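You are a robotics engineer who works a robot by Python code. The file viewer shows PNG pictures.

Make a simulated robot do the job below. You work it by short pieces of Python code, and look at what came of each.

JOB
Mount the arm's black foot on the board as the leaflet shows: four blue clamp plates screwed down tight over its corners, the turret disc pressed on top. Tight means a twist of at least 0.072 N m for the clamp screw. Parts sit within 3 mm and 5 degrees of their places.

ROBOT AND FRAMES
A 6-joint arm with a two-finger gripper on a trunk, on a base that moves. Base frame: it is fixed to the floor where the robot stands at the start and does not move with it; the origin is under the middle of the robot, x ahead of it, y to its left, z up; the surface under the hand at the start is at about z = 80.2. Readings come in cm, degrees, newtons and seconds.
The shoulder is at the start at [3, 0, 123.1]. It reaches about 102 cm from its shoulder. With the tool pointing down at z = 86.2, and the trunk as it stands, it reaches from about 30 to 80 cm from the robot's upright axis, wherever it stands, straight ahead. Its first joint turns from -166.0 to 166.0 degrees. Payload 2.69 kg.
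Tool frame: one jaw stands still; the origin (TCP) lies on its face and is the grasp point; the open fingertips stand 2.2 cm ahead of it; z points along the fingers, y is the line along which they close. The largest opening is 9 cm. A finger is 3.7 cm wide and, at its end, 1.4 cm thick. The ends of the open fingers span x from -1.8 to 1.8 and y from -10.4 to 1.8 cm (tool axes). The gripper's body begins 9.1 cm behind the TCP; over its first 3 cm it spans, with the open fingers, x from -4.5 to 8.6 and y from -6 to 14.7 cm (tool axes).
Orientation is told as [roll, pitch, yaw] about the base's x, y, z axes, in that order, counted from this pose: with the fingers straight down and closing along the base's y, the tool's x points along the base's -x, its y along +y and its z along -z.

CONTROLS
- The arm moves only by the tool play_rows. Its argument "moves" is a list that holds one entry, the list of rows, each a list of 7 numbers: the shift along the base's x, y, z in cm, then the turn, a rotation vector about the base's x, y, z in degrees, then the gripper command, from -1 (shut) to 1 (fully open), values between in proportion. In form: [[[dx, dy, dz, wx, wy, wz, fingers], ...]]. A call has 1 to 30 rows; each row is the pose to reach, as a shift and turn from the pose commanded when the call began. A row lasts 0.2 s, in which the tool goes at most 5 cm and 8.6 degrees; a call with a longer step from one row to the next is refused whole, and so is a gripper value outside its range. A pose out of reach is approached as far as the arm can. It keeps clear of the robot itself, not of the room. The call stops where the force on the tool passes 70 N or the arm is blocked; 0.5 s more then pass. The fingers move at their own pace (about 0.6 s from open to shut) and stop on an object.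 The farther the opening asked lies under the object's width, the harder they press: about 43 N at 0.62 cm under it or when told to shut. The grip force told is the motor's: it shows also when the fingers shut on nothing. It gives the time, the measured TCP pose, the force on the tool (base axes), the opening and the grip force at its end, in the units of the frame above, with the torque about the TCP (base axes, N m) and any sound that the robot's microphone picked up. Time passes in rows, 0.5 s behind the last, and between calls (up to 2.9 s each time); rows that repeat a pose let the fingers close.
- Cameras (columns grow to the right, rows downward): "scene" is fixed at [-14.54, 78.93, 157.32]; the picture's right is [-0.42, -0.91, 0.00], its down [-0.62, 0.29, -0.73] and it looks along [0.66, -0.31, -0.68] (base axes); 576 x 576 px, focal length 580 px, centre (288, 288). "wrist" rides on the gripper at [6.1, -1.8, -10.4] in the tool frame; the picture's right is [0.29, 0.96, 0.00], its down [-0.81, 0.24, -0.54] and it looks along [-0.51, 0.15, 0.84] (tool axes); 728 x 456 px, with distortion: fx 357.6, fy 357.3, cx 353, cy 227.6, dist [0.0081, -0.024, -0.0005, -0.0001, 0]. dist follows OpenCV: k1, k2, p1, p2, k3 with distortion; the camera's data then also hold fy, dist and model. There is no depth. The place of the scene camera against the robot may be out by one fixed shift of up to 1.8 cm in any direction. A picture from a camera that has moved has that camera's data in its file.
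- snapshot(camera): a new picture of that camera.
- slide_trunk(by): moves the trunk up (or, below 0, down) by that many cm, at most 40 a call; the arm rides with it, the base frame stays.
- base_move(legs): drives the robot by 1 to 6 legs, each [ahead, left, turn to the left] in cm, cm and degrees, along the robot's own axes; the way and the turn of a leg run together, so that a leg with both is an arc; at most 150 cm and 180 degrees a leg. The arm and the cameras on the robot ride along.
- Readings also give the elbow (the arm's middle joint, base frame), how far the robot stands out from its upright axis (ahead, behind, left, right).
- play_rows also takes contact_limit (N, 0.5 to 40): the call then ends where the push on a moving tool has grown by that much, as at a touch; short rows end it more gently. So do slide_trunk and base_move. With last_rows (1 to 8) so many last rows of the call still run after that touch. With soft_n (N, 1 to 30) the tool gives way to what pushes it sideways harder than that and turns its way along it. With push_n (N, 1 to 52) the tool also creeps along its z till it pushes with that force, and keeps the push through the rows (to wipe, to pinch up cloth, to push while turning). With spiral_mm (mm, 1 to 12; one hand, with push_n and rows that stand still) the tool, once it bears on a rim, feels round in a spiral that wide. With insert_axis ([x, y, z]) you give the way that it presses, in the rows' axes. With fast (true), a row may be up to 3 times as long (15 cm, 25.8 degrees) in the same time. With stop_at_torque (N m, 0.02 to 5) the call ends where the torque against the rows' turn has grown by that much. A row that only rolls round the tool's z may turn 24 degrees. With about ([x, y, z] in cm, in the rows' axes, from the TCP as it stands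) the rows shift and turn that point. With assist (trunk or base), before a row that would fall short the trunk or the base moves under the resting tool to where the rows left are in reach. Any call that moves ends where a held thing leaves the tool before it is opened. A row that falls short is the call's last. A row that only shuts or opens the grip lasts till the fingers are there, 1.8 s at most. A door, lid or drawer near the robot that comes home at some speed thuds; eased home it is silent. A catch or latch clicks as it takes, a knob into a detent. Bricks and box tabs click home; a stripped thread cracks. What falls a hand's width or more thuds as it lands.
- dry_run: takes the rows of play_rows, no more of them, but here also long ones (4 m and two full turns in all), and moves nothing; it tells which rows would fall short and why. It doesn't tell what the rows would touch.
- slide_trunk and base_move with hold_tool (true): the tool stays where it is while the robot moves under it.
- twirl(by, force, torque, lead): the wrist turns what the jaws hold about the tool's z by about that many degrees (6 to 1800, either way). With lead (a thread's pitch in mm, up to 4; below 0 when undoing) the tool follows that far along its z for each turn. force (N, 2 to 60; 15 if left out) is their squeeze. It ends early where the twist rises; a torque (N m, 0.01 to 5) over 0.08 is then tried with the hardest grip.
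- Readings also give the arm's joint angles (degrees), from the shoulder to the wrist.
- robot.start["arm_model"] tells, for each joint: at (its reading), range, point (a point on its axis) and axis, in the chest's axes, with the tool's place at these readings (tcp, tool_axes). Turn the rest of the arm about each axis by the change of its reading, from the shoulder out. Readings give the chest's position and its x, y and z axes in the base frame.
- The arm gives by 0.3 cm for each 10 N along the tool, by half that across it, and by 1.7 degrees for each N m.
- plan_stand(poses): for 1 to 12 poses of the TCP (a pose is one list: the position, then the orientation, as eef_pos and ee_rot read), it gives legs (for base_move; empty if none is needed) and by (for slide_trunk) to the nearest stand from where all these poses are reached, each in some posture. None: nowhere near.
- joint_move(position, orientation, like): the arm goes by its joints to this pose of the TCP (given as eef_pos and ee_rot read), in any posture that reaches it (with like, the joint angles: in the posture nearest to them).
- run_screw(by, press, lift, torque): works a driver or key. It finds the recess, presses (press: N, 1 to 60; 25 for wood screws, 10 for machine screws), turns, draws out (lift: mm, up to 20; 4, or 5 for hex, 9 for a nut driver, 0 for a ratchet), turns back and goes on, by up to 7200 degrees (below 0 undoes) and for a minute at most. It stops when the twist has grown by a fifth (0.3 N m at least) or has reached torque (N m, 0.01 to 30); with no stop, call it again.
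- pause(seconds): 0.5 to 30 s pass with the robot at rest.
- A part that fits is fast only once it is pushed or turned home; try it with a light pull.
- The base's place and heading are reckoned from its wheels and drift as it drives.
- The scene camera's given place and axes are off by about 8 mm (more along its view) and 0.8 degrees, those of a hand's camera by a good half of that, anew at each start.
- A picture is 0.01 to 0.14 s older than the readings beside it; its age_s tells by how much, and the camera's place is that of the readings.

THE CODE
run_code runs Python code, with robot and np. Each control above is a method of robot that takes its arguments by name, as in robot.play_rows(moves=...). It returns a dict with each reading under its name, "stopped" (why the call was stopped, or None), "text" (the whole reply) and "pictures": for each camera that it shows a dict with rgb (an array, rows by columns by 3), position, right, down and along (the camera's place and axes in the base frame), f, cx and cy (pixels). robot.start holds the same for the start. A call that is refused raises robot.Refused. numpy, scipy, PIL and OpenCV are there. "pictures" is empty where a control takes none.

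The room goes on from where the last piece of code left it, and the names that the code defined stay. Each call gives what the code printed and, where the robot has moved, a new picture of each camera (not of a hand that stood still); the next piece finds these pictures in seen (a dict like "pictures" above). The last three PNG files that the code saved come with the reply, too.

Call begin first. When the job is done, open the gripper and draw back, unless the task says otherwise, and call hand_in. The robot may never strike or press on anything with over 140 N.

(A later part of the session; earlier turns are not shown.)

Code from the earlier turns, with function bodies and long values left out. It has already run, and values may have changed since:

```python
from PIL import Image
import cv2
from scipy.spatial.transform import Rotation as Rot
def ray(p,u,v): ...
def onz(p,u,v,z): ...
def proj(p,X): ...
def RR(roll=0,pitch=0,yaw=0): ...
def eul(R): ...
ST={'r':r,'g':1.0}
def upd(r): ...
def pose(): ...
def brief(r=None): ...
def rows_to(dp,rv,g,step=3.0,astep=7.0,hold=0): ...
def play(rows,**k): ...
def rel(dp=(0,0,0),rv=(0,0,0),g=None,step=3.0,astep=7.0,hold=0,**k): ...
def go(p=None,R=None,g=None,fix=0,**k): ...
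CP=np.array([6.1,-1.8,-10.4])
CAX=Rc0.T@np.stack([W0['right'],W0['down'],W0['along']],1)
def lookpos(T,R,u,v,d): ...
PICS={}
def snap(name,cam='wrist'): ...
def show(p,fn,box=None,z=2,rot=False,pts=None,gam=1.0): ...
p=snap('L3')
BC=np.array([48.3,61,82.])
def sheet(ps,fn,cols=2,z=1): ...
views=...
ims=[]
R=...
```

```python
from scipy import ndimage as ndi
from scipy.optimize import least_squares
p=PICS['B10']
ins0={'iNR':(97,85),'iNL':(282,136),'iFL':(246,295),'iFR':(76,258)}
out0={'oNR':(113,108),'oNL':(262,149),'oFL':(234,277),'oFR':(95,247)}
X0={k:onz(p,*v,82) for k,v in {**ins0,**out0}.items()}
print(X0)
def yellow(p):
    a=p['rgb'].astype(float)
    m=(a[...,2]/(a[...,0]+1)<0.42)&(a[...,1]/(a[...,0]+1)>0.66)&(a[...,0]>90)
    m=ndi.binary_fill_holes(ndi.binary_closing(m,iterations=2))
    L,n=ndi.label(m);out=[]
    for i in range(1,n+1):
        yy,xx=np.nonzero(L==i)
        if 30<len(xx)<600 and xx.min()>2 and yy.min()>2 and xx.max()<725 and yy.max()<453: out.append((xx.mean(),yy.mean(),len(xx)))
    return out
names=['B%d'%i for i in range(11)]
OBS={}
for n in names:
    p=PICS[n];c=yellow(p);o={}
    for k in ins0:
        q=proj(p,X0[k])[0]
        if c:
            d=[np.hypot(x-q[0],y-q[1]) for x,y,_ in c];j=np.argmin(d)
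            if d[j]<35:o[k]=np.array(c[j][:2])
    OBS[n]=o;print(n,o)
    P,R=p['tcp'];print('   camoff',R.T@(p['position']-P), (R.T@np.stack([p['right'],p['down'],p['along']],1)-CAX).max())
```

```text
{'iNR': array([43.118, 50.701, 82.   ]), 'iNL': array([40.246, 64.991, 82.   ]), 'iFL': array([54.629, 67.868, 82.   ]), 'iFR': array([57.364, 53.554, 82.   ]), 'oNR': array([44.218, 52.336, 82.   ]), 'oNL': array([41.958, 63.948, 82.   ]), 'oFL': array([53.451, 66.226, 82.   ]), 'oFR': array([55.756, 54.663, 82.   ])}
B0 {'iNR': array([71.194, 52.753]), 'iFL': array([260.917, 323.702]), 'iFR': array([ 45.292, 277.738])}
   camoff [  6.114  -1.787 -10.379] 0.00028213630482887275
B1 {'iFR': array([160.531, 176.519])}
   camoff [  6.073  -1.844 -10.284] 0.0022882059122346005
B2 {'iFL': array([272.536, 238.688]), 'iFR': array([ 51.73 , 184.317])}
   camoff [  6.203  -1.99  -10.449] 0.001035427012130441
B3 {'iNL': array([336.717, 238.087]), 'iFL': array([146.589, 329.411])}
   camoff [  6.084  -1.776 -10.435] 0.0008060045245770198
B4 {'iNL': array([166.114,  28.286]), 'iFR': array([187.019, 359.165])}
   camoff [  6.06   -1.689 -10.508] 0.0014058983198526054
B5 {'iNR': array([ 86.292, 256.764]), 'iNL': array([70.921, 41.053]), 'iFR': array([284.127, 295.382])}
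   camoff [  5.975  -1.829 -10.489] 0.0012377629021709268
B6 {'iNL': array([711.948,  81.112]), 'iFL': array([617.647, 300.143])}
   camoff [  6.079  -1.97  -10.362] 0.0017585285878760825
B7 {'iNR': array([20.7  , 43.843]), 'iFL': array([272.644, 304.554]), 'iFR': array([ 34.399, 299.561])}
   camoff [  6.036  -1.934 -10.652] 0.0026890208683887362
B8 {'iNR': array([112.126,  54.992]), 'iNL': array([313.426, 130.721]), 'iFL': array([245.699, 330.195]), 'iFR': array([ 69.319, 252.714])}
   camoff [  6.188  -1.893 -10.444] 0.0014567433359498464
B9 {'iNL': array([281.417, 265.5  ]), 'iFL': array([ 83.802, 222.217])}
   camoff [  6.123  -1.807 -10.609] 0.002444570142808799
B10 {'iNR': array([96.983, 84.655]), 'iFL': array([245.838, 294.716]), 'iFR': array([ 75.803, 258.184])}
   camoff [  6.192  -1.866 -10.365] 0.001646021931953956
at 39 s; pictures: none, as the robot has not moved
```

```python
def cor(p,m=None):
    m=MOUNT if m is None else m
    A=np.stack([p['right'],p['down'],p['along']],1)
    U,_,Vt=np.linalg.svd(A);A=U@Vt
    q=dict(p);q['position']=np.array(p['position'])+A@m[:3]
    B=A@Rot.from_rotvec(m[3:6],degrees=True).as_matrix()
    q['right'],q['down'],q['along']=B.T
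    if len(m)>6:
        q['f']=p['f']*(1+m[6]);q['fy']=p['fy']*(1+m[6]);q['cx']=p['cx']+m[7];q['cy']=p['cy']+m[8]
    return q
def BA(OBS,X0,nm=6,m0=None):
    ks=[k for k in X0 if sum(k in o for o in OBS.values())>=2]
    def f(x):
        m=x[:nm];X=dict(zip(ks,x[nm:].reshape(-1,3)));res=[]
        for n,o in OBS.items():
            q=cor(PICS[n],m);kk=[k for k in o if k in X]
            if kk:res+=list((proj(q,[X[k] for k in kk])-np.array([o[k] for k in kk])).ravel())
        return np.array(res)
    x0=np.concatenate([np.zeros(nm)]+[X0[k] for k in ks])
    S=least_squares(f,x0,loss='soft_l1',f_scale=0.7)
    print('rms',np.sqrt(np.mean(S.fun**2)),'med',np.median(abs(S.fun)),'mount',S.x[:nm])
    return S.x[:nm],dict(zip(ks,S.x[nm:].reshape(-1,3))),S
MOUNT,X1,_=BA(OBS,X0);print(X1)
zb=np.mean([v[2] for v in X1.values()])
for k,v in out0.items():X1[k]=onz(cor(PICS['B10']),*v,zb)
def gray(p): return p['rgb'].astype(float).mean(2)
def undist(p,uv):
    K=np.array([[p['f'],0,p['cx']],[0,p['fy'],p['cy']],[0,0,1]])
    return cv2.undistortPoints(np.array(uv,float).reshape(-1,1,2),K,np.array(p['dist'])).reshape(-1,2)
def fitline(p,A,B,w=5,mode='dark',img=None):
    q=cor(p);G=gray(p) if img is None else img
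    T=np.linspace(0.04,0.96,70)[:,None];uv=proj(q,A+(B-A)*T);d=uv[-1]-uv[0];d/=np.linalg.norm(d);nn=np.array([-d[1],d[0]])
    ss=np.arange(-w,w+.01,.25);pts=[]
    for c in uv:
        if not(6<c[0]<721 and 6<c[1]<449):continue
        pr=np.mean([ndi.map_coordinates(G,[c[1]+ss*nn[1]+t*d[1],c[0]+ss*nn[0]+t*d[0]],order=3,prefilter=False) for t in(-1,0,1)],0)
        if np.median(pr)<110:continue
        j=pr.argmin()
        if j<6 or j>len(ss)-7 or min(pr[j-6],pr[j+6])-pr[j]<8:continue
        ww=np.clip(min(pr[j-6],pr[j+6])-pr[j-6:j+7],0,None)
        pts.append(c+nn*(ww@ss[j-6:j+7])/ww.sum())
    if len(pts)<15:return None
    P=undist(p,pts);k=np.ones(len(P),bool)
    for it in range(5):
        c=P[k].mean(0);n_=np.linalg.svd(P[k]-c)[2][1];e=(P-c)@n_;k=abs(e)<max(2.5*np.median(abs(e))*1.5,0.0005)
    return np.array([*n_,-n_@c]),len(pts)
def redist(p,xy):
    q=dict(p);q.update(position=np.zeros(3),right=np.array([1.,0,0]),down=np.array([0,1.,0]),along=np.array([0,0,1.]))
    return proj(q,[xy[0],xy[1],1])[0]
ok=['oNR','oNL','oFL','oFR']
OB2={}
for n in names:
    p=PICS[n];Ls=[fitline(p,X1[ok[i]],X1[ok[(i+1)%4]]) for i in range(4)]
    o={}
    for i in range(4):
        a,b=Ls[i-1],Ls[i]
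        if a and b and a[1]>25 and b[1]>25:
            h=np.cross(a[0],b[0]);o[ok[i]]=redist(p,h[:2]/h[2])
    OB2[n]=o;print(n,{k:v-proj(cor(p),X1[k])[0] for k,v in o.items()})
m,X2,S=BA(OB2,X1);print(X2)
m9,X3,S9=BA(OB2,X1,9);print(X3)
```

```text
rms 1.1678607736763862 med 0.6035441363890186 mount [-0.031 -0.45   1.454 -0.434  0.009  0.25 ]
{'iNR': array([43.008, 51.598, 81.753]), 'iNL': array([40.447, 65.385, 81.898]), 'iFL': array([54.144, 68.014, 81.897]), 'iFR': array([56.756, 54.248, 81.75 ])}
B0 {'oNR': array([0.411, 1.409]), 'oNL': array([0.102, 0.38 ]), 'oFL': array([-0.057,  1.992]), 'oFR': array([0.064, 1.561])}
B1 {'oFL': array([-1.835,  2.703]), 'oFR': array([-1.558,  2.761])}
B2 {'oFL': array([-0.487,  1.617]), 'oFR': array([0.651, 1.447])}
B3 {}
B4 {}
B5 {'oNR': array([1.203, 0.695]), 'oNL': array([ 0.701, -0.194]), 'oFL': array([ 1.902, -0.223]), 'oFR': array([1.726, 1.177])}
B6 {'oNR': array([-2.868,  2.294]), 'oNL': array([0.017, 1.304])}
B7 {'oNR': array([-2.074,  2.461]), 'oNL': array([-0.21,  1.47])}
B8 {'oNR': array([-0.089,  1.086]), 'oNL': array([-0.896, -0.285]), 'oFL': array([-1.098,  1.268]), 'oFR': array([-0.381,  0.91 ])}
B9 {'oNR': array([-3.162, -2.208]), 'oNL': array([-2.285,  0.244])}
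B10 {'oNR': array([-0.363, -0.519]), 'oNL': array([-0.188, -0.907]), 'oFL': array([-0.513,  0.732]), 'oFR': array([-0.785,  0.108])}
rms 0.5604242373605224 med 0.26914035917133106 mount [ 0.091 -0.467  1.374 -0.543 -0.132  0.102]
{'oNR': array([44.091, 53.139, 81.836]), 'oNL': array([41.903, 64.321, 81.899]), 'oFL': array([53.059, 66.475, 81.844]), 'oFR': array([55.218, 55.331, 81.836])}
rms 0.5363920727358297 med 0.23133615819375564 mount [ 0.115 -0.53   1.311 -0.202 -0.175  0.14   0.005  0.133 -3.251]
{'oNR': array([44.081, 53.139, 81.841]), 'oNL': array([41.905, 64.33 , 81.895]), 'oFL': array([53.061, 66.482, 81.832]), 'oFR': array([55.215, 55.336, 81.819])}
at 39 s; pictures: none, as the robot has not moved
```

```python
MOUNT=m
BCEN=np.mean(list(X2.values()),0);BTH=11.02
def Rz(a): return Rot.from_euler('z',a,degrees=True).as_matrix()
def b2w(a,b,c=0): return BCEN+Rz(BTH)@np.array([a,b,c],float)
def w2b(X): return Rz(BTH).T@(np.array(X)-BCEN)
def rect(p,C,half,res=40,th=None,corr=True):
    # top view: up = +a (away), left = +b
    th=BTH if th is None else th
    n=int(2*half*res);t=(np.arange(n)+.5)/res-half
    A,B=np.meshgrid(-t,-t,indexing='ij')
    X=np.array(C)+np.stack([A,B,0*A],-1).reshape(-1,3)@Rz(th).T
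    uv=proj(cor(p) if corr else p,X).reshape(n,n,2).astype(np.float32)
    return cv2.remap(p['rgb'],uv[...,0],uv[...,1],cv2.INTER_CUBIC)
def grid(a,half,res,step=1,col=(0,255,255),lab=True):
    from PIL import ImageDraw
    im=Image.fromarray(a);d=ImageDraw.Draw(im);k=int(half/step)
    for i in range(-k,k+1):
        for j in range(-k,k+1):
            x=(half-j*step)*res-.5;y=(half-i*step)*res-.5
            L=5 if i==0 and j==0 else 2
            d.line([x-L,y,x+L,y],fill=col);d.line([x,y-L,x,y+L],fill=col)
        if lab:
            d.text((2,(half-i*step)*res-5),'%g'%(i*step),fill=col);d.text(((half-i*step)*res-4,2),'%g'%(i*step),fill=col)
    return im
print(BCEN,[w2b(v) for v in X2.values()])
sheet([grid(rect(PICS[n],BCEN,10,36),10,36) for n in ['B0','B5','B7','B9']],'a.png')
for n in names:
    print(n,{k:v-proj(cor(PICS[n]),X2[k])[0] for k,v in OB2[n].items()})
```

```text
[48.568 59.817 81.854] [array([-5.67 , -5.698, -0.018]), array([-5.681,  5.695,  0.045]), array([ 5.681,  5.677, -0.01 ]), array([ 5.67 , -5.674, -0.018])]
B0 {'oNR': array([1.506, 0.053]), 'oNL': array([ 0.596, -0.204]), 'oFL': array([0.615, 0.672]), 'oFR': array([0.319, 0.47 ])}
B1 {'oFL': array([-0.357, -0.083]), 'oFR': array([0.2  , 0.014])}
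B2 {'oFL': array([-0.011, -0.054]), 'oFR': array([ 0.276, -0.193])}
B3 {}
B4 {}
B5 {'oNR': array([-0.826,  0.665]), 'oNL': array([0.296, 0.203]), 'oFL': array([-0.15 , -0.247]), 'oFR': array([0.059, 1.283])}
B6 {'oNR': array([ 0.155, -0.052]), 'oNL': array([-0.087, -0.079])}
B7 {'oNR': array([-1.077,  0.541]), 'oNL': array([-0.077,  0.689])}
B8 {'oNR': array([0.988, 0.02 ]), 'oNL': array([ 0.014, -0.807]), 'oFL': array([-0.157, -0.03 ]), 'oFR': array([ 0.049, -0.025])}
B9 {'oNR': array([-0.806, -0.536]), 'oNL': array([-0.898,  0.323])}
B10 {'oNR': array([ 0.263, -1.215]), 'oNL': array([-0.072, -1.116]), 'oFL': array([-0.275, -0.161]), 'oFR': array([-0.728, -0.574])}
at 39 s; pictures: a.png
```

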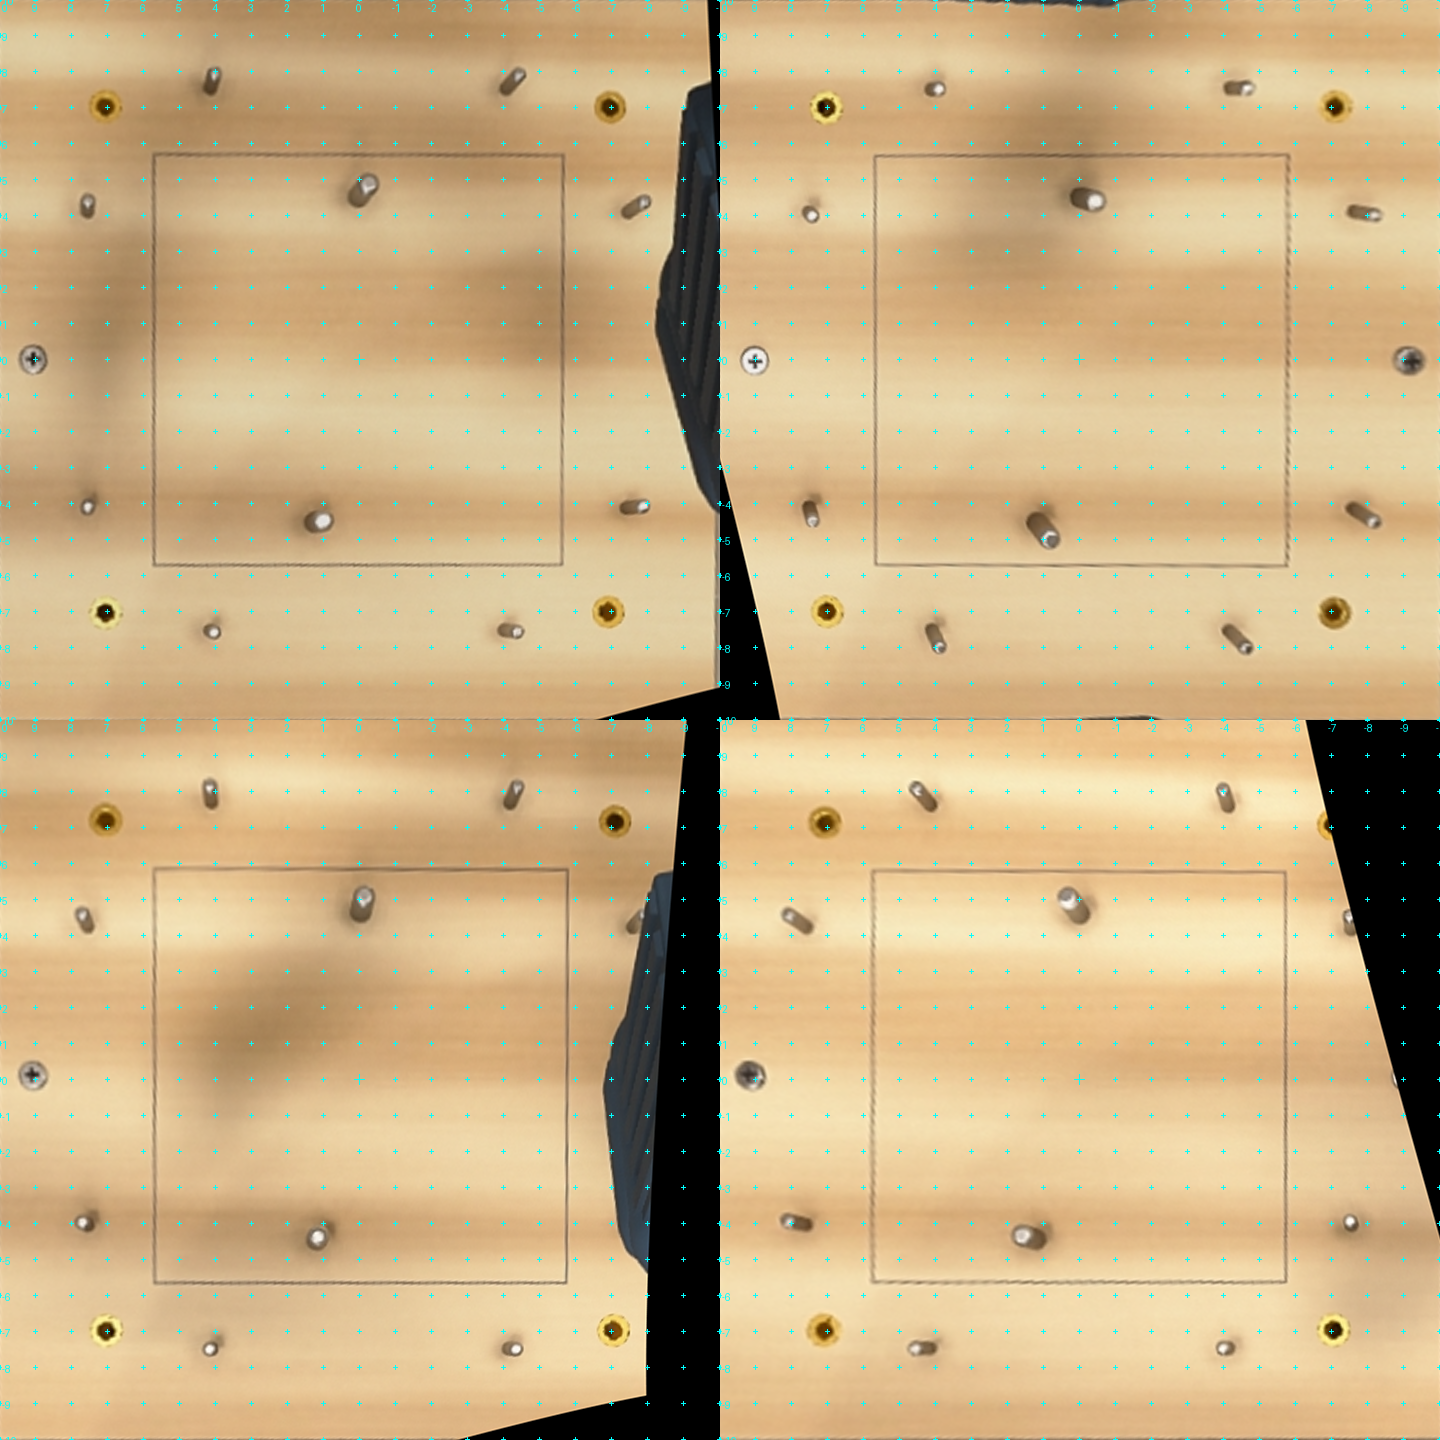

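```python
HO=5.68
def board_obs(p,q=None,w=0.3):
    """returns list of (pixel, kind, data) ; q = camera estimate"""
    q=cor(p) if q is None else q
    a=p['rgb'].astype(float);G=a.mean(2);obs=[]
    ss=np.arange(-w,w+1e-6,0.015)
    for ax in (0,1):
        for sg in(-1,1):
            pts=[];es=[]
            for t in np.arange(-5.3,5.31,0.3):
                def P(s_,t_): 
                    M=np.zeros((len(s_),3));M[:,ax]=sg*HO+s_;M[:,1-ax]=t_
                    return proj(q,BCEN+M@Rz(BTH).T)
                c=P(np.zeros(1),t)[0]
                if not(8<c[0]<719 and 8<c[1]<447):continue
                pr=np.mean([ndi.map_coordinates(G,P(ss,t+d).T[::-1],order=1) for d in(-.1,-.05,0,.05,.1)],0)
                if min(pr[:3].min(),pr[-3:].min())<110:continue
                j=pr.argmin();h=8
                if j<h or j>len(ss)-h-1:continue
                base=np.linspace(pr[j-h],pr[j+h],2*h+1);ww=np.clip(base-pr[j-h:j+h+1]-3,0,None)
                if ww.max()<6 or pr[j]<55:continue
                s0=ww@ss[j-h:j+h+1]/ww.sum();pts.append(P(np.array([s0]),t)[0]);es.append((t,s0))
            if len(pts)>=8:
                es=np.array(es);k=np.ones(len(es),bool)
                for it in range(4):
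                    cf=np.polyfit(*es[k].T,1);e=es[:,1]-np.polyval(cf,es[:,0]);k=abs(e)<max(0.02,3*np.median(abs(e)))
                obs+=[(x,'l',(ax,sg*HO)) for x,kk in zip(pts,k) if kk]
    for sa in(-1,1):
        for sb in(-1,1):
            C=b2w(7*sa,7*sb);c=proj(q,C)[0]
            if not(14<c[0]<713 and 14<c[1]<441):continue
            im=rect(q,C,0.8,50,corr=False).astype(float)
            yb=(im[...,0]+im[...,1])/2-im[...,2];rb=im[...,2]/(im[...,:2].mean(2)+1)
            ring=np.concatenate([rb[0],rb[-1],rb[:,0],rb[:,-1]])
            if ring.min()<0.5 or ring.max()>0.9:continue
            mk=ndi.binary_fill_holes(ndi.binary_closing(rb<np.median(ring)-0.12,iterations=3));L,nl=ndi.label(mk)
            if nl==0:continue
            j=np.argmax(np.bincount(L.ravel())[1:])+1;yy,xx=np.nonzero(L==j)
            if not 1200<len(xx)<2600:continue
            da=0.8-(yy.mean()+.5)/50;db=0.8-(xx.mean()+.5)/50
            obs.append((proj(q,b2w(7*sa+da,7*sb+db))[0],'p',(sa,sb)))
    return obs
INS=7.0
def rays(q,uv):
    xy=undist(q,uv);D=q['along']+xy[:,:1]*q['right']+xy[:,1:]*q['down'];return D
def obs_res(q,obs,cen=None,th=None,ins=None,ho=None):
    cen=BCEN if cen is None else cen;th=BTH if th is None else th;ins=INS if ins is None else ins;ho=HO if ho is None else ho
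    D=rays(q,[o[0] for o in obs]);X=q['position']+D*((cen[2]-q['position'][2])/D[:,2:]);B=(X-cen)@Rz(th)
    r=[]
    for o,b in zip(obs,B):
        if o[1]=='l':r.append((b[o[2][0]]-np.sign(o[2][1])*ho)*0.35)
        else:r+=[b[0]-ins*o[2][0],b[1]-ins*o[2][1]]
    return np.array(r)
def shifted(q,x):
    q=dict(q);Rm=Rot.from_rotvec(x[3:6],degrees=True).as_matrix()
    q['position']=q['position']+x[:3]
    for k in('right','down','along'):q[k]=Rm@q[k]
    return q
BO={n:board_obs(PICS[n]) for n in names}
for n in names:
    q=cor(PICS[n]);o=BO[n]
    S=least_squares(lambda x:np.concatenate([obs_res(shifted(q,x),o)/0.01,x[:3]/0.15,x[3:]/0.3]),np.zeros(6))
    P,R=PICS[n]['tcp'];dn=P+R@CP-PICS[n]['position']
    print(n,sum(x[1]=='l' for x in o),sum(x[1]=='p' for x in o),'rms0 %.3f rms %.3f'%(np.std(obs_res(q,o)),np.std(S.fun[:-6])*.01),S.x,dn)
def f(x,nm):
    return np.concatenate([obs_res(cor(PICS[n],x[6:6+nm]),BO[n],x[:3],x[3],x[4],x[5]) for n in names])
for nm in(6,9):
    S=least_squares(f,np.concatenate([BCEN,[BTH,7,HO],MOUNT,[0]*(nm-6)]),args=(nm,));print(np.std(S.fun),S.x)
```

```text
B0 144 3 rms0 0.014 rms 0.002 [ 0.155  0.139 -0.039 -0.443  0.3   -0.07 ] [ 0.023 -0.009  0.014]
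B1 82 1 rms0 0.011 rms 0.001 [ 0.073  0.018  0.105 -0.037  0.188  0.048] [0.027 0.05  0.114]
B2 110 2 rms0 0.013 rms 0.002 [ 0.099  0.178  0.017 -0.438  0.188 -0.12 ] [ 0.064  0.207 -0.049]
B3 124 1 rms0 0.025 rms 0.001 [-0.086  0.11  -0.083 -0.562  0.017 -0.012] [ 0.008 -0.033 -0.029]
B4 72 2 rms0 0.040 rms 0.002 [-0.106 -0.196 -0.146 -0.01   0.288  0.089] [-0.126 -0.033 -0.094]
B5 142 3 rms0 0.016 rms 0.003 [ 0.135 -0.156 -0.035  0.352  0.323 -0.091] [ 0.007  0.136 -0.077]
B6 144 2 rms0 0.021 rms 0.001 [ 0.105  0.153 -0.027 -0.395  0.365 -0.011] [-0.039  0.166  0.043]
B7 133 3 rms0 0.037 rms 0.002 [ 0.09   0.142 -0.169 -0.357  0.31  -0.012] [-0.15   0.169 -0.186]
B8 144 4 rms0 0.014 rms 0.003 [ 0.168  0.202 -0.031 -0.463  0.291 -0.155] [ 0.044  0.088 -0.093]
B9 144 3 rms0 0.024 rms 0.002 [-0.201  0.182 -0.126 -0.346 -0.349 -0.059] [-0.008  0.003 -0.21 ]
B10 144 3 rms0 0.012 rms 0.003 [ 0.196  0.228 -0.095 -0.403  0.22   0.007] [0.084 0.083 0.001]
0.024972602167579988 [48.584 59.858 81.874 11.003  7.019  5.687  0.124 -0.445  1.4   -0.496 -0.187  0.086]
0.023970912939264694 [48.585 59.86  81.868 11.012  7.03   5.698  0.133 -0.558  1.329 -0.065 -0.271  0.143  0.004 -0.454 -4.774]
at 39 s; pictures: none, as the robot has not moved
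```

```python
def from_reading(p):
    P,R=p['tcp'];q=dict(p);q['position']=P+R@CP;q['right'],q['down'],q['along']=(R@CAX).T;return q
def joint(src,names,sp=0.06,sr=0.1):
    def f(x):
        out=[];m=x[6:12];E=x[12:].reshape(-1,6)
        for n,e in zip(names,E):
            out+=[obs_res(shifted(cor(src(PICS[n]),m),e),BO[n],x[:3],x[3],x[4],x[5])/0.004,e[:3]/sp,e[3:]/sr]
        return np.concatenate(out)
    S=least_squares(f,np.concatenate([BCEN,[BTH,7,HO],MOUNT,np.zeros(6*len(names))]))
    E=S.x[12:].reshape(-1,6);print(S.cost,S.x[:12]);print(E);print('std',E.std(0))
    print('sig',np.sqrt(np.diag(np.linalg.inv(S.jac.T@S.jac)))[:12])
    return S.x
xa=joint(lambda p:p,names)
xb=joint(from_reading,names)
```

```text
254.4559064758393 [48.638 59.796 81.964 11.156  6.993  5.676  0.112 -0.24   1.41  -0.031 -0.331 -0.009]
[[ 0.039 -0.002  0.032 -0.067 -0.012 -0.063]
 [ 0.001  0.022  0.19  -0.002  0.025  0.012]
 [ 0.017  0.036  0.028 -0.047 -0.082  0.01 ]
 [-0.059 -0.104 -0.028 -0.134  0.071  0.009]
 [-0.198 -0.143 -0.068 -0.017 -0.124  0.086]
 [ 0.077  0.002 -0.012  0.018 -0.076  0.007]
 [ 0.016  0.043  0.053  0.007  0.034  0.024]
 [-0.02   0.035 -0.126 -0.013  0.013 -0.077]
 [ 0.044  0.022  0.062 -0.03  -0.019 -0.037]
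 [-0.005 -0.008 -0.1   -0.043  0.048  0.045]
 [ 0.089  0.097 -0.031 -0.043 -0.082  0.009]]
std [0.074 0.065 0.084 0.04  0.061 0.044]
sig [0.028 0.028 0.109 0.114 0.017 0.013 0.036 0.047 0.119 0.033 0.05  0.11 ]
241.0420785929579 [48.664 59.878 81.958 11.044  6.968  5.656  0.081 -0.19   1.462  0.004 -0.475  0.12 ]
[[ 0.016  0.075 -0.028  0.039  0.001 -0.072]
 [-0.061  0.032  0.05   0.023 -0.004  0.052]
 [-0.048 -0.097  0.015 -0.078 -0.034  0.045]
 [-0.051 -0.026 -0.045 -0.097  0.094 -0.067]
 [-0.091 -0.007 -0.027  0.013 -0.123  0.093]
 [ 0.093 -0.027  0.004  0.022 -0.064 -0.018]
 [-0.023 -0.009 -0.023 -0.001 -0.037 -0.046]
 [ 0.102 -0.053  0.002 -0.11   0.05  -0.004]
 [ 0.012 -0.009  0.11  -0.043  0.015 -0.058]
 [ 0.034  0.046  0.045  0.101  0.032  0.108]
 [ 0.017  0.074 -0.101 -0.069 -0.003 -0.028]]
std [0.059 0.051 0.053 0.063 0.055 0.061]
sig [0.028 0.028 0.109 0.114 0.017 0.013 0.036 0.047 0.119 0.033 0.05  0.111]
at 39 s; pictures: none, as the robot has not moved
```

```python
MOUNT=(xa[6:12]+xb[6:12])/2;BCEN=(xa[:3]+xb[:3])/2;BTH=11.08;INS=7.0;HO=5.68
def pnp(p,prior=1.0,verbose=False):
    q=cor(p);o=board_obs(p,q)
    for it in range(2):
        S=least_squares(lambda x:np.concatenate([obs_res(shifted(q,x),o)/0.004,x[:3]/0.08/prior,x[3:]/0.08/prior]),np.zeros(6),loss='soft_l1',f_scale=2)
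        q2=shifted(q,S.x)
        if it==0:o=board_obs(p,q2)
    if verbose:print('pnp',sum(x[1]=='l' for x in o),sum(x[1]=='p' for x in o),'rms %.3f'%(np.std(S.fun[:-6])*.004),S.x)
    return q2
for i in range(3):
    r=robot.snapshot(camera='wrist');p=r['pictures']['wrist'];print(r.keys() if i==0 else '',r.get('eef_pos'),r.get('ee_rot'),p['position'],pnp(p,verbose=True)['position'])
    r=upd(robot.pause(seconds=0.5));brief()
for i in range(3):
    rel([0,0,0]);brief();p=ST['r']['pictures']['wrist'];print(p['position'],pnp(p)['position'])
for i in range(6):
    rel([0.05,0,0]);brief();p=ST['r']['pictures']['wrist'];print(p['position'],pnp(p)['position'])
```

```text
pnp 143 3 rms 0.003 [ 0.087  0.157  0.018  0.018 -0.052  0.01 ]
dict_keys(['stopped', 'text', 'taken', 'pictures']) None None [ 39.45  67.83 113.31] [ 39.539  68.253 111.898]
t 39.3 pos [41.38, 70.08, 101.46] rot [0.1, 19.9, 11.1] F [0.6, 0.7, -1.0] T [0.0, 0.03, -0.01] w 8.99 gf 0.0 stop None [('mean force', [-0.29, -0.27, -0.03])]
pnp 141 3 rms 0.003 [-0.089  0.072 -0.01   0.029  0.058 -0.002]
 None None [ 39.63  67.87 113.32] [ 39.545  68.211 111.881]
t 39.8 pos [41.37, 70.08, 101.46] rot [0.1, 19.9, 11.1] F [0.2, 0.1, 0.5] T [0.02, -0.01, -0.02] w 8.99 gf 0.1 stop None [('mean force', [-0.33, -0.22, 0.14])]
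pnp 143 3 rms 0.003 [-0.093  0.086 -0.015  0.015  0.05  -0.006]
 None None [ 39.63  67.86 113.32] [ 39.541  68.215 111.875]
t 40.3 pos [41.37, 70.08, 101.45] rot [0.1, 19.9, 11.1] F [-0.8, -0.4, 0.3] T [-0.02, 0.0, -0.03] w 8.99 gf 0.1 stop None [('mean force', [-0.06, 0.0, 0.32])]
t 40.6 pos [41.37, 70.08, 101.46] rot [0.1, 19.9, 11.1] F [-0.2, 0.1, -0.3] T [0.02, 0.01, 0.02] w 8.99 gf 0.0 stop None [('mean force', [0.06, -0.15, -0.01])]
Traceback (most recent call last):
  File "code14", line 15, in <module>
    rel([0,0,0]);brief();p=ST['r']['pictures']['wrist'];print(p['position'],pnp(p)['position'])
                           ~~~~~~~~~~~~~~~~~~~^^^^^^^^^
KeyError: 'wrist'
at 41 s; pictures: scene, wrist
```

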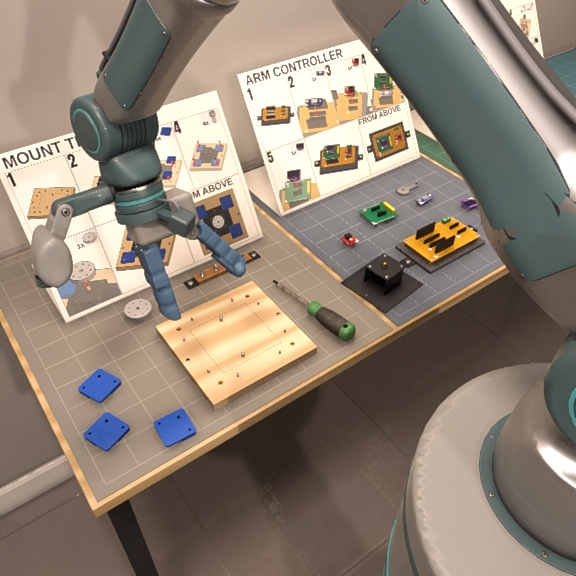

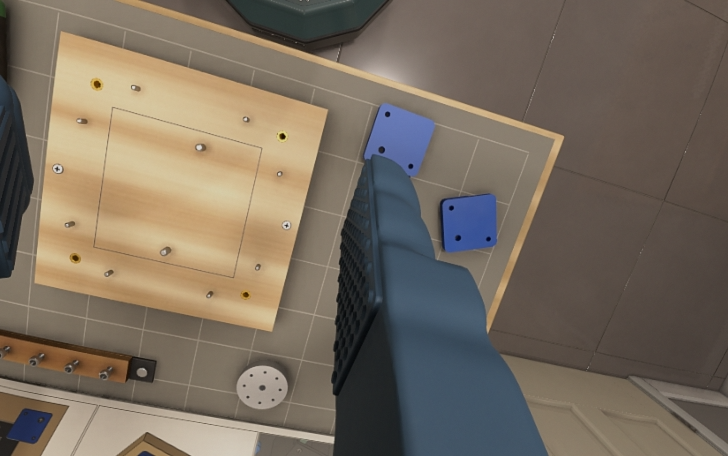

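```python
def cam2tcp(q):
    # inverse of mount: corrected camera -> tcp pose
    B=np.stack([q['right'],q['down'],q['along']],1)
    A=B@Rot.from_rotvec(MOUNT[3:6],degrees=True).as_matrix().T
    U,_,Vt=np.linalg.svd(CAXn);R=A@(U@Vt).T
    return q['position']-A@MOUNT[:3]-R@CP,R
_a=np.array([-0.51,0.15,0.84]);CAXn=CAX.copy();print(CAX.T)
go(lookpos(BCEN,RR(0,15,11),200,190,24),RR(0,15,11),hold=2)
cum=np.zeros(3);log=[]
for d in [[0,0,0],[.05,0,0],[.05,0,0],[.1,0,0],[-.1,0,0],[-.1,0,0],[0,.05,0],[0,.1,0],[0,-.15,0],[0,0,1],[0,0,-1],[2,0,0],[-2,0,0],[0,2,0],[0,-2,0]]:
    rel(d,hold=1);cum+=d;p=snap('t');P,R=cam2tcp(pnp(p,prior=2))
    print(d,'pnp',P-cum,eul(R),'read',pose()[0]-cum,ST['r']['ee_rot'],'pic',cam2tcp(cor(p))[0]-cum)
```

```text
[[ 0.29   0.957 -0.001]
 [-0.808  0.244 -0.537]
 [-0.513  0.157  0.844]]
[0, 0, 0] pnp [43.929 66.88  92.561] [-0.417 15.058 10.896] read [43.83 66.99 92.5 ] [-0.3, 15.0, 11.0] pic [43.912 66.833 92.504]
[0.05, 0, 0] pnp [43.878 66.879 92.568] [-0.411 15.064 10.898] read [43.78 66.99 92.51] [-0.3, 15.1, 11.0] pic [43.861 66.833 92.504]
[0.05, 0, 0] pnp [43.828 66.881 92.566] [-0.417 15.063 10.901] read [43.73 66.99 92.51] [-0.3, 15.1, 11.0] pic [43.811 66.833 92.504]
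[0.1, 0, 0] pnp [43.862 66.861 92.59 ] [-0.407 14.975 10.89 ] read [43.86 66.93 92.51] [-0.3, 15.1, 11.0] pic [43.909 66.755 92.722]
[-0.1, 0, 0] pnp [43.822 66.869 92.632] [-0.412 15.042 10.899] read [43.82 66.9  92.63] [-0.3, 15.0, 11.0] pic [43.799 66.791 92.648]
[-0.1, 0, 0] pnp [43.815 66.831 92.588] [-0.438 15.055 10.897] read [43.84 66.89 92.51] [-0.3, 15.1, 11.0] pic [43.854 66.623 92.522]
[0, 0.05, 0] pnp [43.819 66.933 92.581] [-0.424 15.12  10.895] read [43.81 67.   92.51] [-0.3, 15.1, 11.0] pic [43.971 66.827 92.618]
[0, 0.1, 0] pnp [43.781 66.876 92.643] [-0.421 15.09  10.904] read [43.77 66.86 92.64] [-0.3, 15.0, 11.0] pic [43.881 66.831 92.721]
[0, -0.15, 0] pnp [43.863 66.888 92.608] [-0.411 15.085 10.903] read [43.83 66.9  92.49] [-0.3, 15.1, 11.0] pic [43.994 66.869 92.499]
[0, 0, 1] pnp [43.819 66.958 92.56 ] [-0.428 15.122 10.899] read [43.95 67.02 92.44] [-0.3, 15.1, 11.0] pic [43.875 66.915 92.546]
[0, 0, -1] pnp [43.829 66.979 92.549] [-0.406 15.107 10.905] read [43.78 66.97 92.42] [-0.3, 15.1, 11.0] pic [43.867 66.997 92.489]
[2, 0, 0] pnp [43.826 67.018 92.578] [-0.411 15.096 10.922] read [43.75 67.03 92.59] [-0.3, 15.1, 11.0] pic [43.893 66.841 92.577]
[-2, 0, 0] pnp [43.892 66.979 92.549] [-0.414 15.079 10.894] read [43.98 67.   92.43] [-0.3, 15.0, 11.0] pic [43.834 66.825 92.678]
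[0, 2, 0] pnp [43.925 66.965 92.614] [-0.398 15.137 10.931] read [44.   67.11 92.59] [-0.3, 15.1, 11.0] pic [43.902 66.885 92.464]
[0, -2, 0] pnp [43.854 66.926 92.55 ] [-0.234 15.062 10.907] read [44.02 66.94 92.47] [-0.1, 15.0, 11.0] pic [43.8   66.848 92.54 ]
at 52 s; pictures: scene, wrist
```

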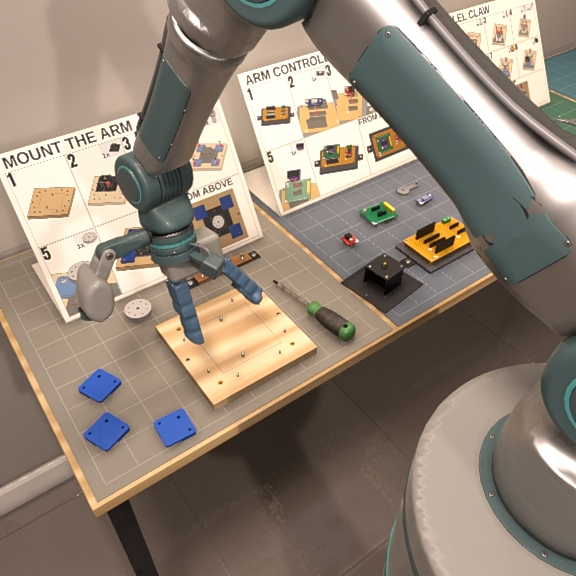

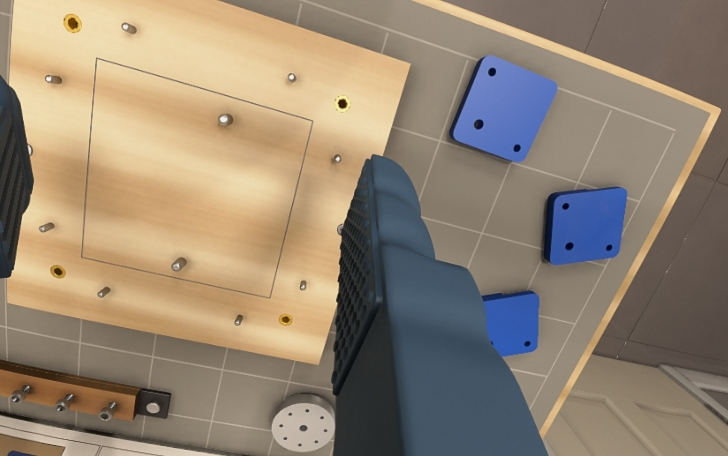

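```python
FC=np.array([51.0,29.5,81.5])
go([46,50,100],RR(0,15,11))
ims=[]
for i,(R,u,v,d) in enumerate([(RR(0,20,11),200,190,23),(RR(0,-5,11),200,150,25),(RR(0,0,-75),200,170,25),(RR(0,0,90),200,170,25)]):
    P=lookpos(FC,R,u,v,d);print(P)
    go(P,R,hold=1);brief()
    ims.append(snap('F%d'%i))
sheet(ims,'a.png')
```

```text
[47.313 36.588 91.434]
t 56.5 pos [47.47, 36.77, 91.49] rot [0.4, 19.8, 11.1] F [0.7, 0.6, 0.1] T [-0.02, -0.01, 0.0] w 8.99 gf 0.0 stop None []
[44.16  37.026 92.339]
t 58.0 pos [44.28, 36.86, 92.29] rot [-0.1, -4.8, 10.6] F [-0.4, 0.8, 0.7] T [-0.02, 0.0, 0.01] w 8.99 gf 0.0 stop None []
[57.749 36.932 92.263]
t 61.2 pos [57.71, 37.11, 92.39] rot [-0.2, 0.1, -74.9] F [0.5, -0.6, 1.0] T [0.01, 0.01, 0.02] w 8.99 gf 0.1 stop None []
[42.558 24.067 92.263]
t 66.5 pos [42.55, 23.88, 92.23] rot [0.3, -0.3, 90.1] F [0.4, 0.2, 0.1] T [0.0, -0.01, 0.02] w 8.99 gf 0.1 stop None []
at 67 s; pictures: scene, wrist, a.png
```

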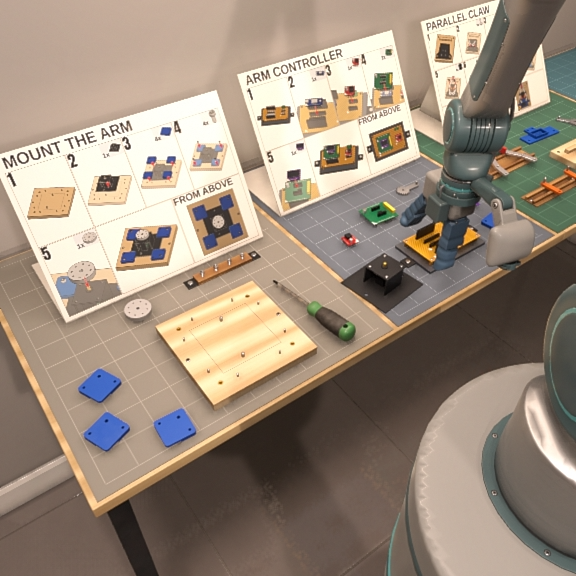

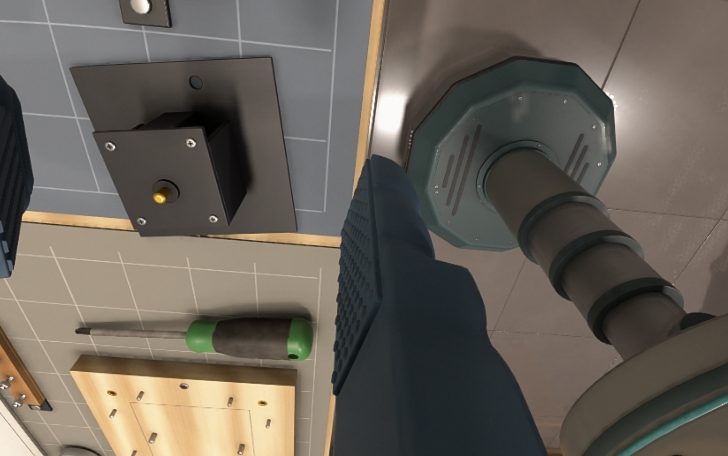

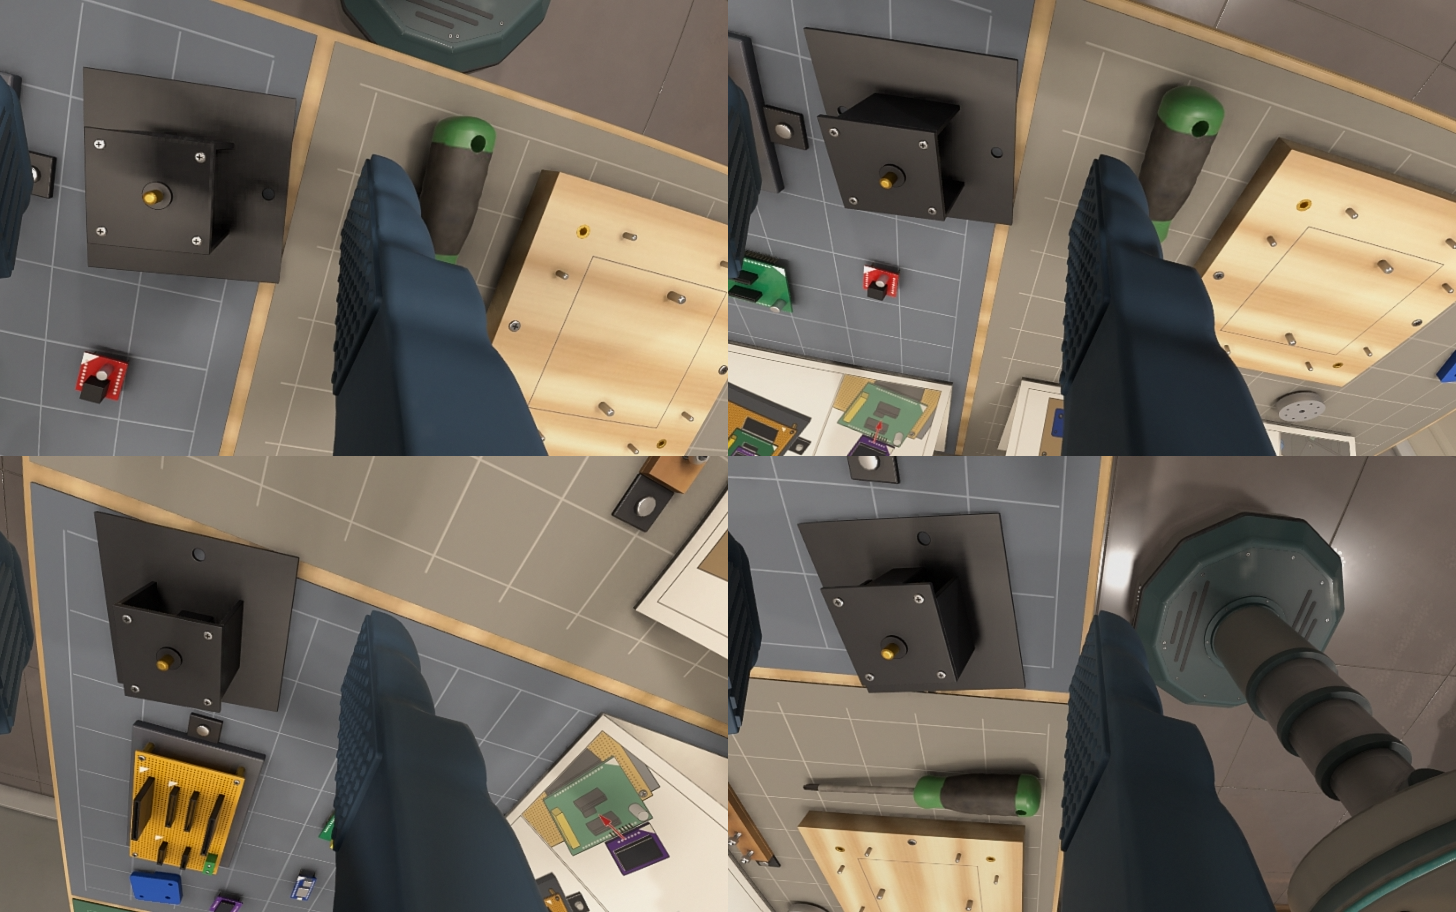

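```python
def tri(obs,corr=True):
    A=np.zeros((3,3));b=np.zeros(3);L=[]
    for n,(u,v) in obs.items():
        q=cor(PICS[n]) if isinstance(n,str) and corr else PICS[n]
        o,d=ray(q,u,v);M=np.eye(3)-np.outer(d,d);A+=M;b+=M@o;L.append((o,M))
    X=np.linalg.solve(A,b);return X,np.round([np.linalg.norm(M@(X-o)) for o,M in L],2)
for n,o in {'holeL':{'F0':(268,194),'F1':(268,152),'F2':(198,98)},'holeR':{'F1':(112,109),'F3':(196,82)},
 'cNR':{'F0':(83,67),'F1':(76,27),'F3':(271,57)},'cNL':{'F0':(296,98),'F1':(290,59),'F2':(94,56),'F3':(297,231)},'cFL':{'F0':(279,283),'F1':(284,225),'F2':(299,101)},'cFR':{'F0':(87,266),'F2':(277,255),'F3':(70,67)},
 'sNR':{'F0':(99,144),'F1':(105,132),'F2':(135,233),'F3':(191,143)},'sNL':{'F0':(200,157),'F1':(195,145),'F2':(127,163),'F3':(213,219)},'sFL':{'F0':(196,241),'F1':(204,210),'F2':(208,179),'F3':(141,221)},'sFR':{'F0':(101,231),'F1':(125,201),'F2':(207,246),'F3':(110,146)},
 'shaft':{'F0':(150,198),'F1':(158,183),'F2':(162,209),'F3':(159,198)}}.items(): print(n,*tri(o))
sheet([grid(rect(PICS[n],[51,29.5,80.5],7,50,th=0),7,50) for n in ['F0','F1','F2','F3']],'a.png')
```

```text
holeL [49.658 33.38  80.579] [0.07 0.04 0.08]
holeR [51.299 24.39  80.729] [0.06 0.06]
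cNR [47.7   22.056 80.473] [0.06 0.04 0.02]
cNL [44.069 32.585 80.468] [0.03 0.05 0.06 0.06]
cFL [54.563 36.239 80.531] [0.05 0.02 0.06]
cFR [58.185 25.628 80.462] [0.11 0.08 0.03]
sNR [50.05  26.128 84.737] [0.05 0.02 0.05 0.02]
sNL [48.677 30.198 84.727] [0.04 0.01 0.06 0.02]
sFL [52.447 31.475 84.692] [0.07 0.03 0.08 0.03]
sFR [53.823 27.43  84.731] [0.04 0.03 0.07 0.04]
shaft [51.132 29.148 85.535] [0.04 0.01 0.07 0.04]
at 67 s; pictures: a.png
```

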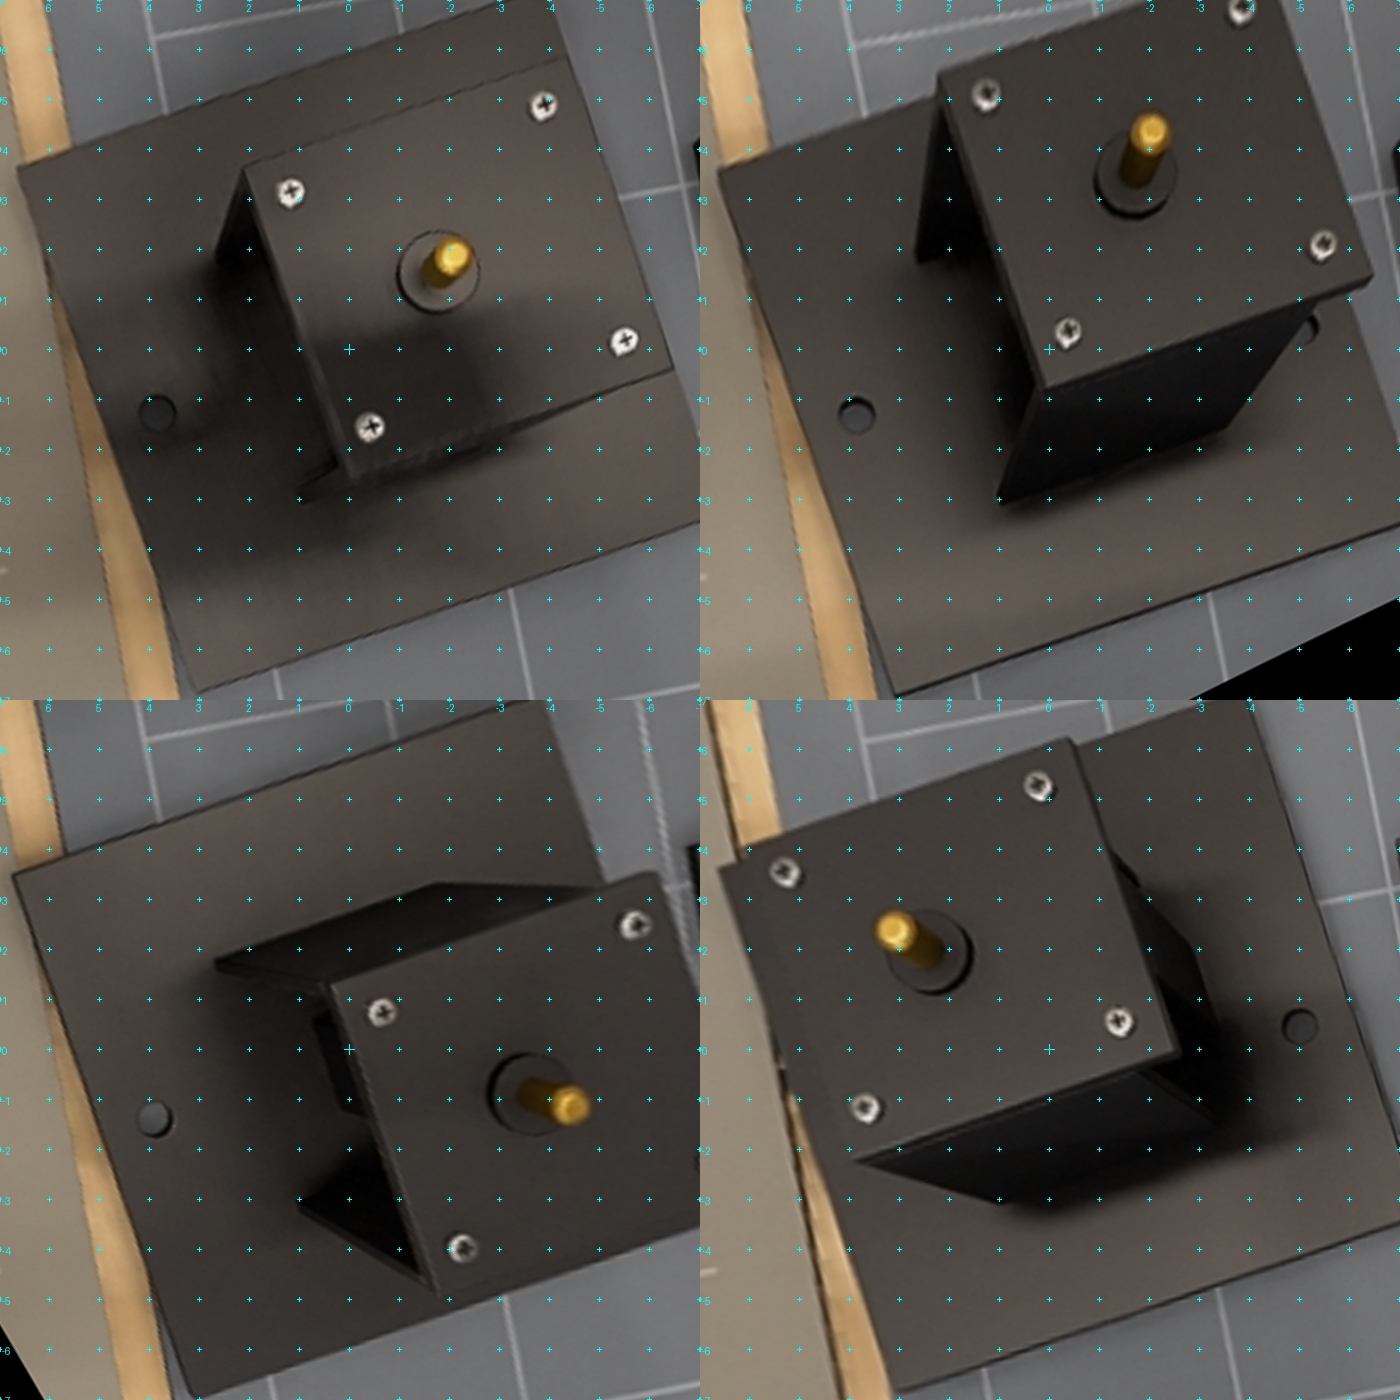

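```python
go([42,30,104],RR(0,0,60))
go([36,62,112],RR(0,-35,-25));brief()
ims=[];wi=[]
for g in (1,0.12,-0.8,-1):
    rel(g=g,hold=4);brief();p=snap('g',cam='scene');c=proj(p,pose()[0])[0]
    ims.append(show(p,None,(c[0]-90,c[1]-140,c[0]+130,c[1]+50),3));wi.append(snap('G%g'%g))
sheet(ims,'a.png');sheet(wi,'b.png')
```

```text
t 71.8 pos [36.05, 61.82, 112.22] rot [-0.3, -35.2, -24.6] F [0.0, 0.4, -0.5] T [0.0, 0.0, 0.0] w 8.99 gf 0.0 stop None []
t 72.9 pos [36.04, 61.82, 112.21] rot [-0.3, -35.2, -24.6] F [-0.6, -0.4, -0.2] T [-0.02, -0.02, 0.04] w 8.99 gf 0.0 stop None [('mean force', [0.08, 0.15, -0.06])]
t 74.5 pos [36.09, 61.82, 112.19] rot [0.2, -35.1, -24.9] F [0.4, 0.0, -0.1] T [0.03, 0.0, -0.01] w 4.99 gf 0.0 stop None [('mean force', [-0.21, -0.21, -0.01])]
t 76.1 pos [36.06, 61.82, 112.26] rot [0.1, -35.1, -24.9] F [0.7, 0.4, -0.6] T [-0.02, 0.0, 0.0] w 0.99 gf 0.0 stop None [('mean force', [-0.23, 0.21, 0.0])]
t 77.5 pos [36.06, 61.87, 112.2] rot [0.0, -35.1, -24.9] F [0.5, -0.6, 1.3] T [-0.02, 0.01, 0.02] w 0.02 gf 32.6 stop None [('mean force', [-0.12, -0.1, 0.14])]
at 78 s; pictures: scene, wrist, a.png, b.png
```

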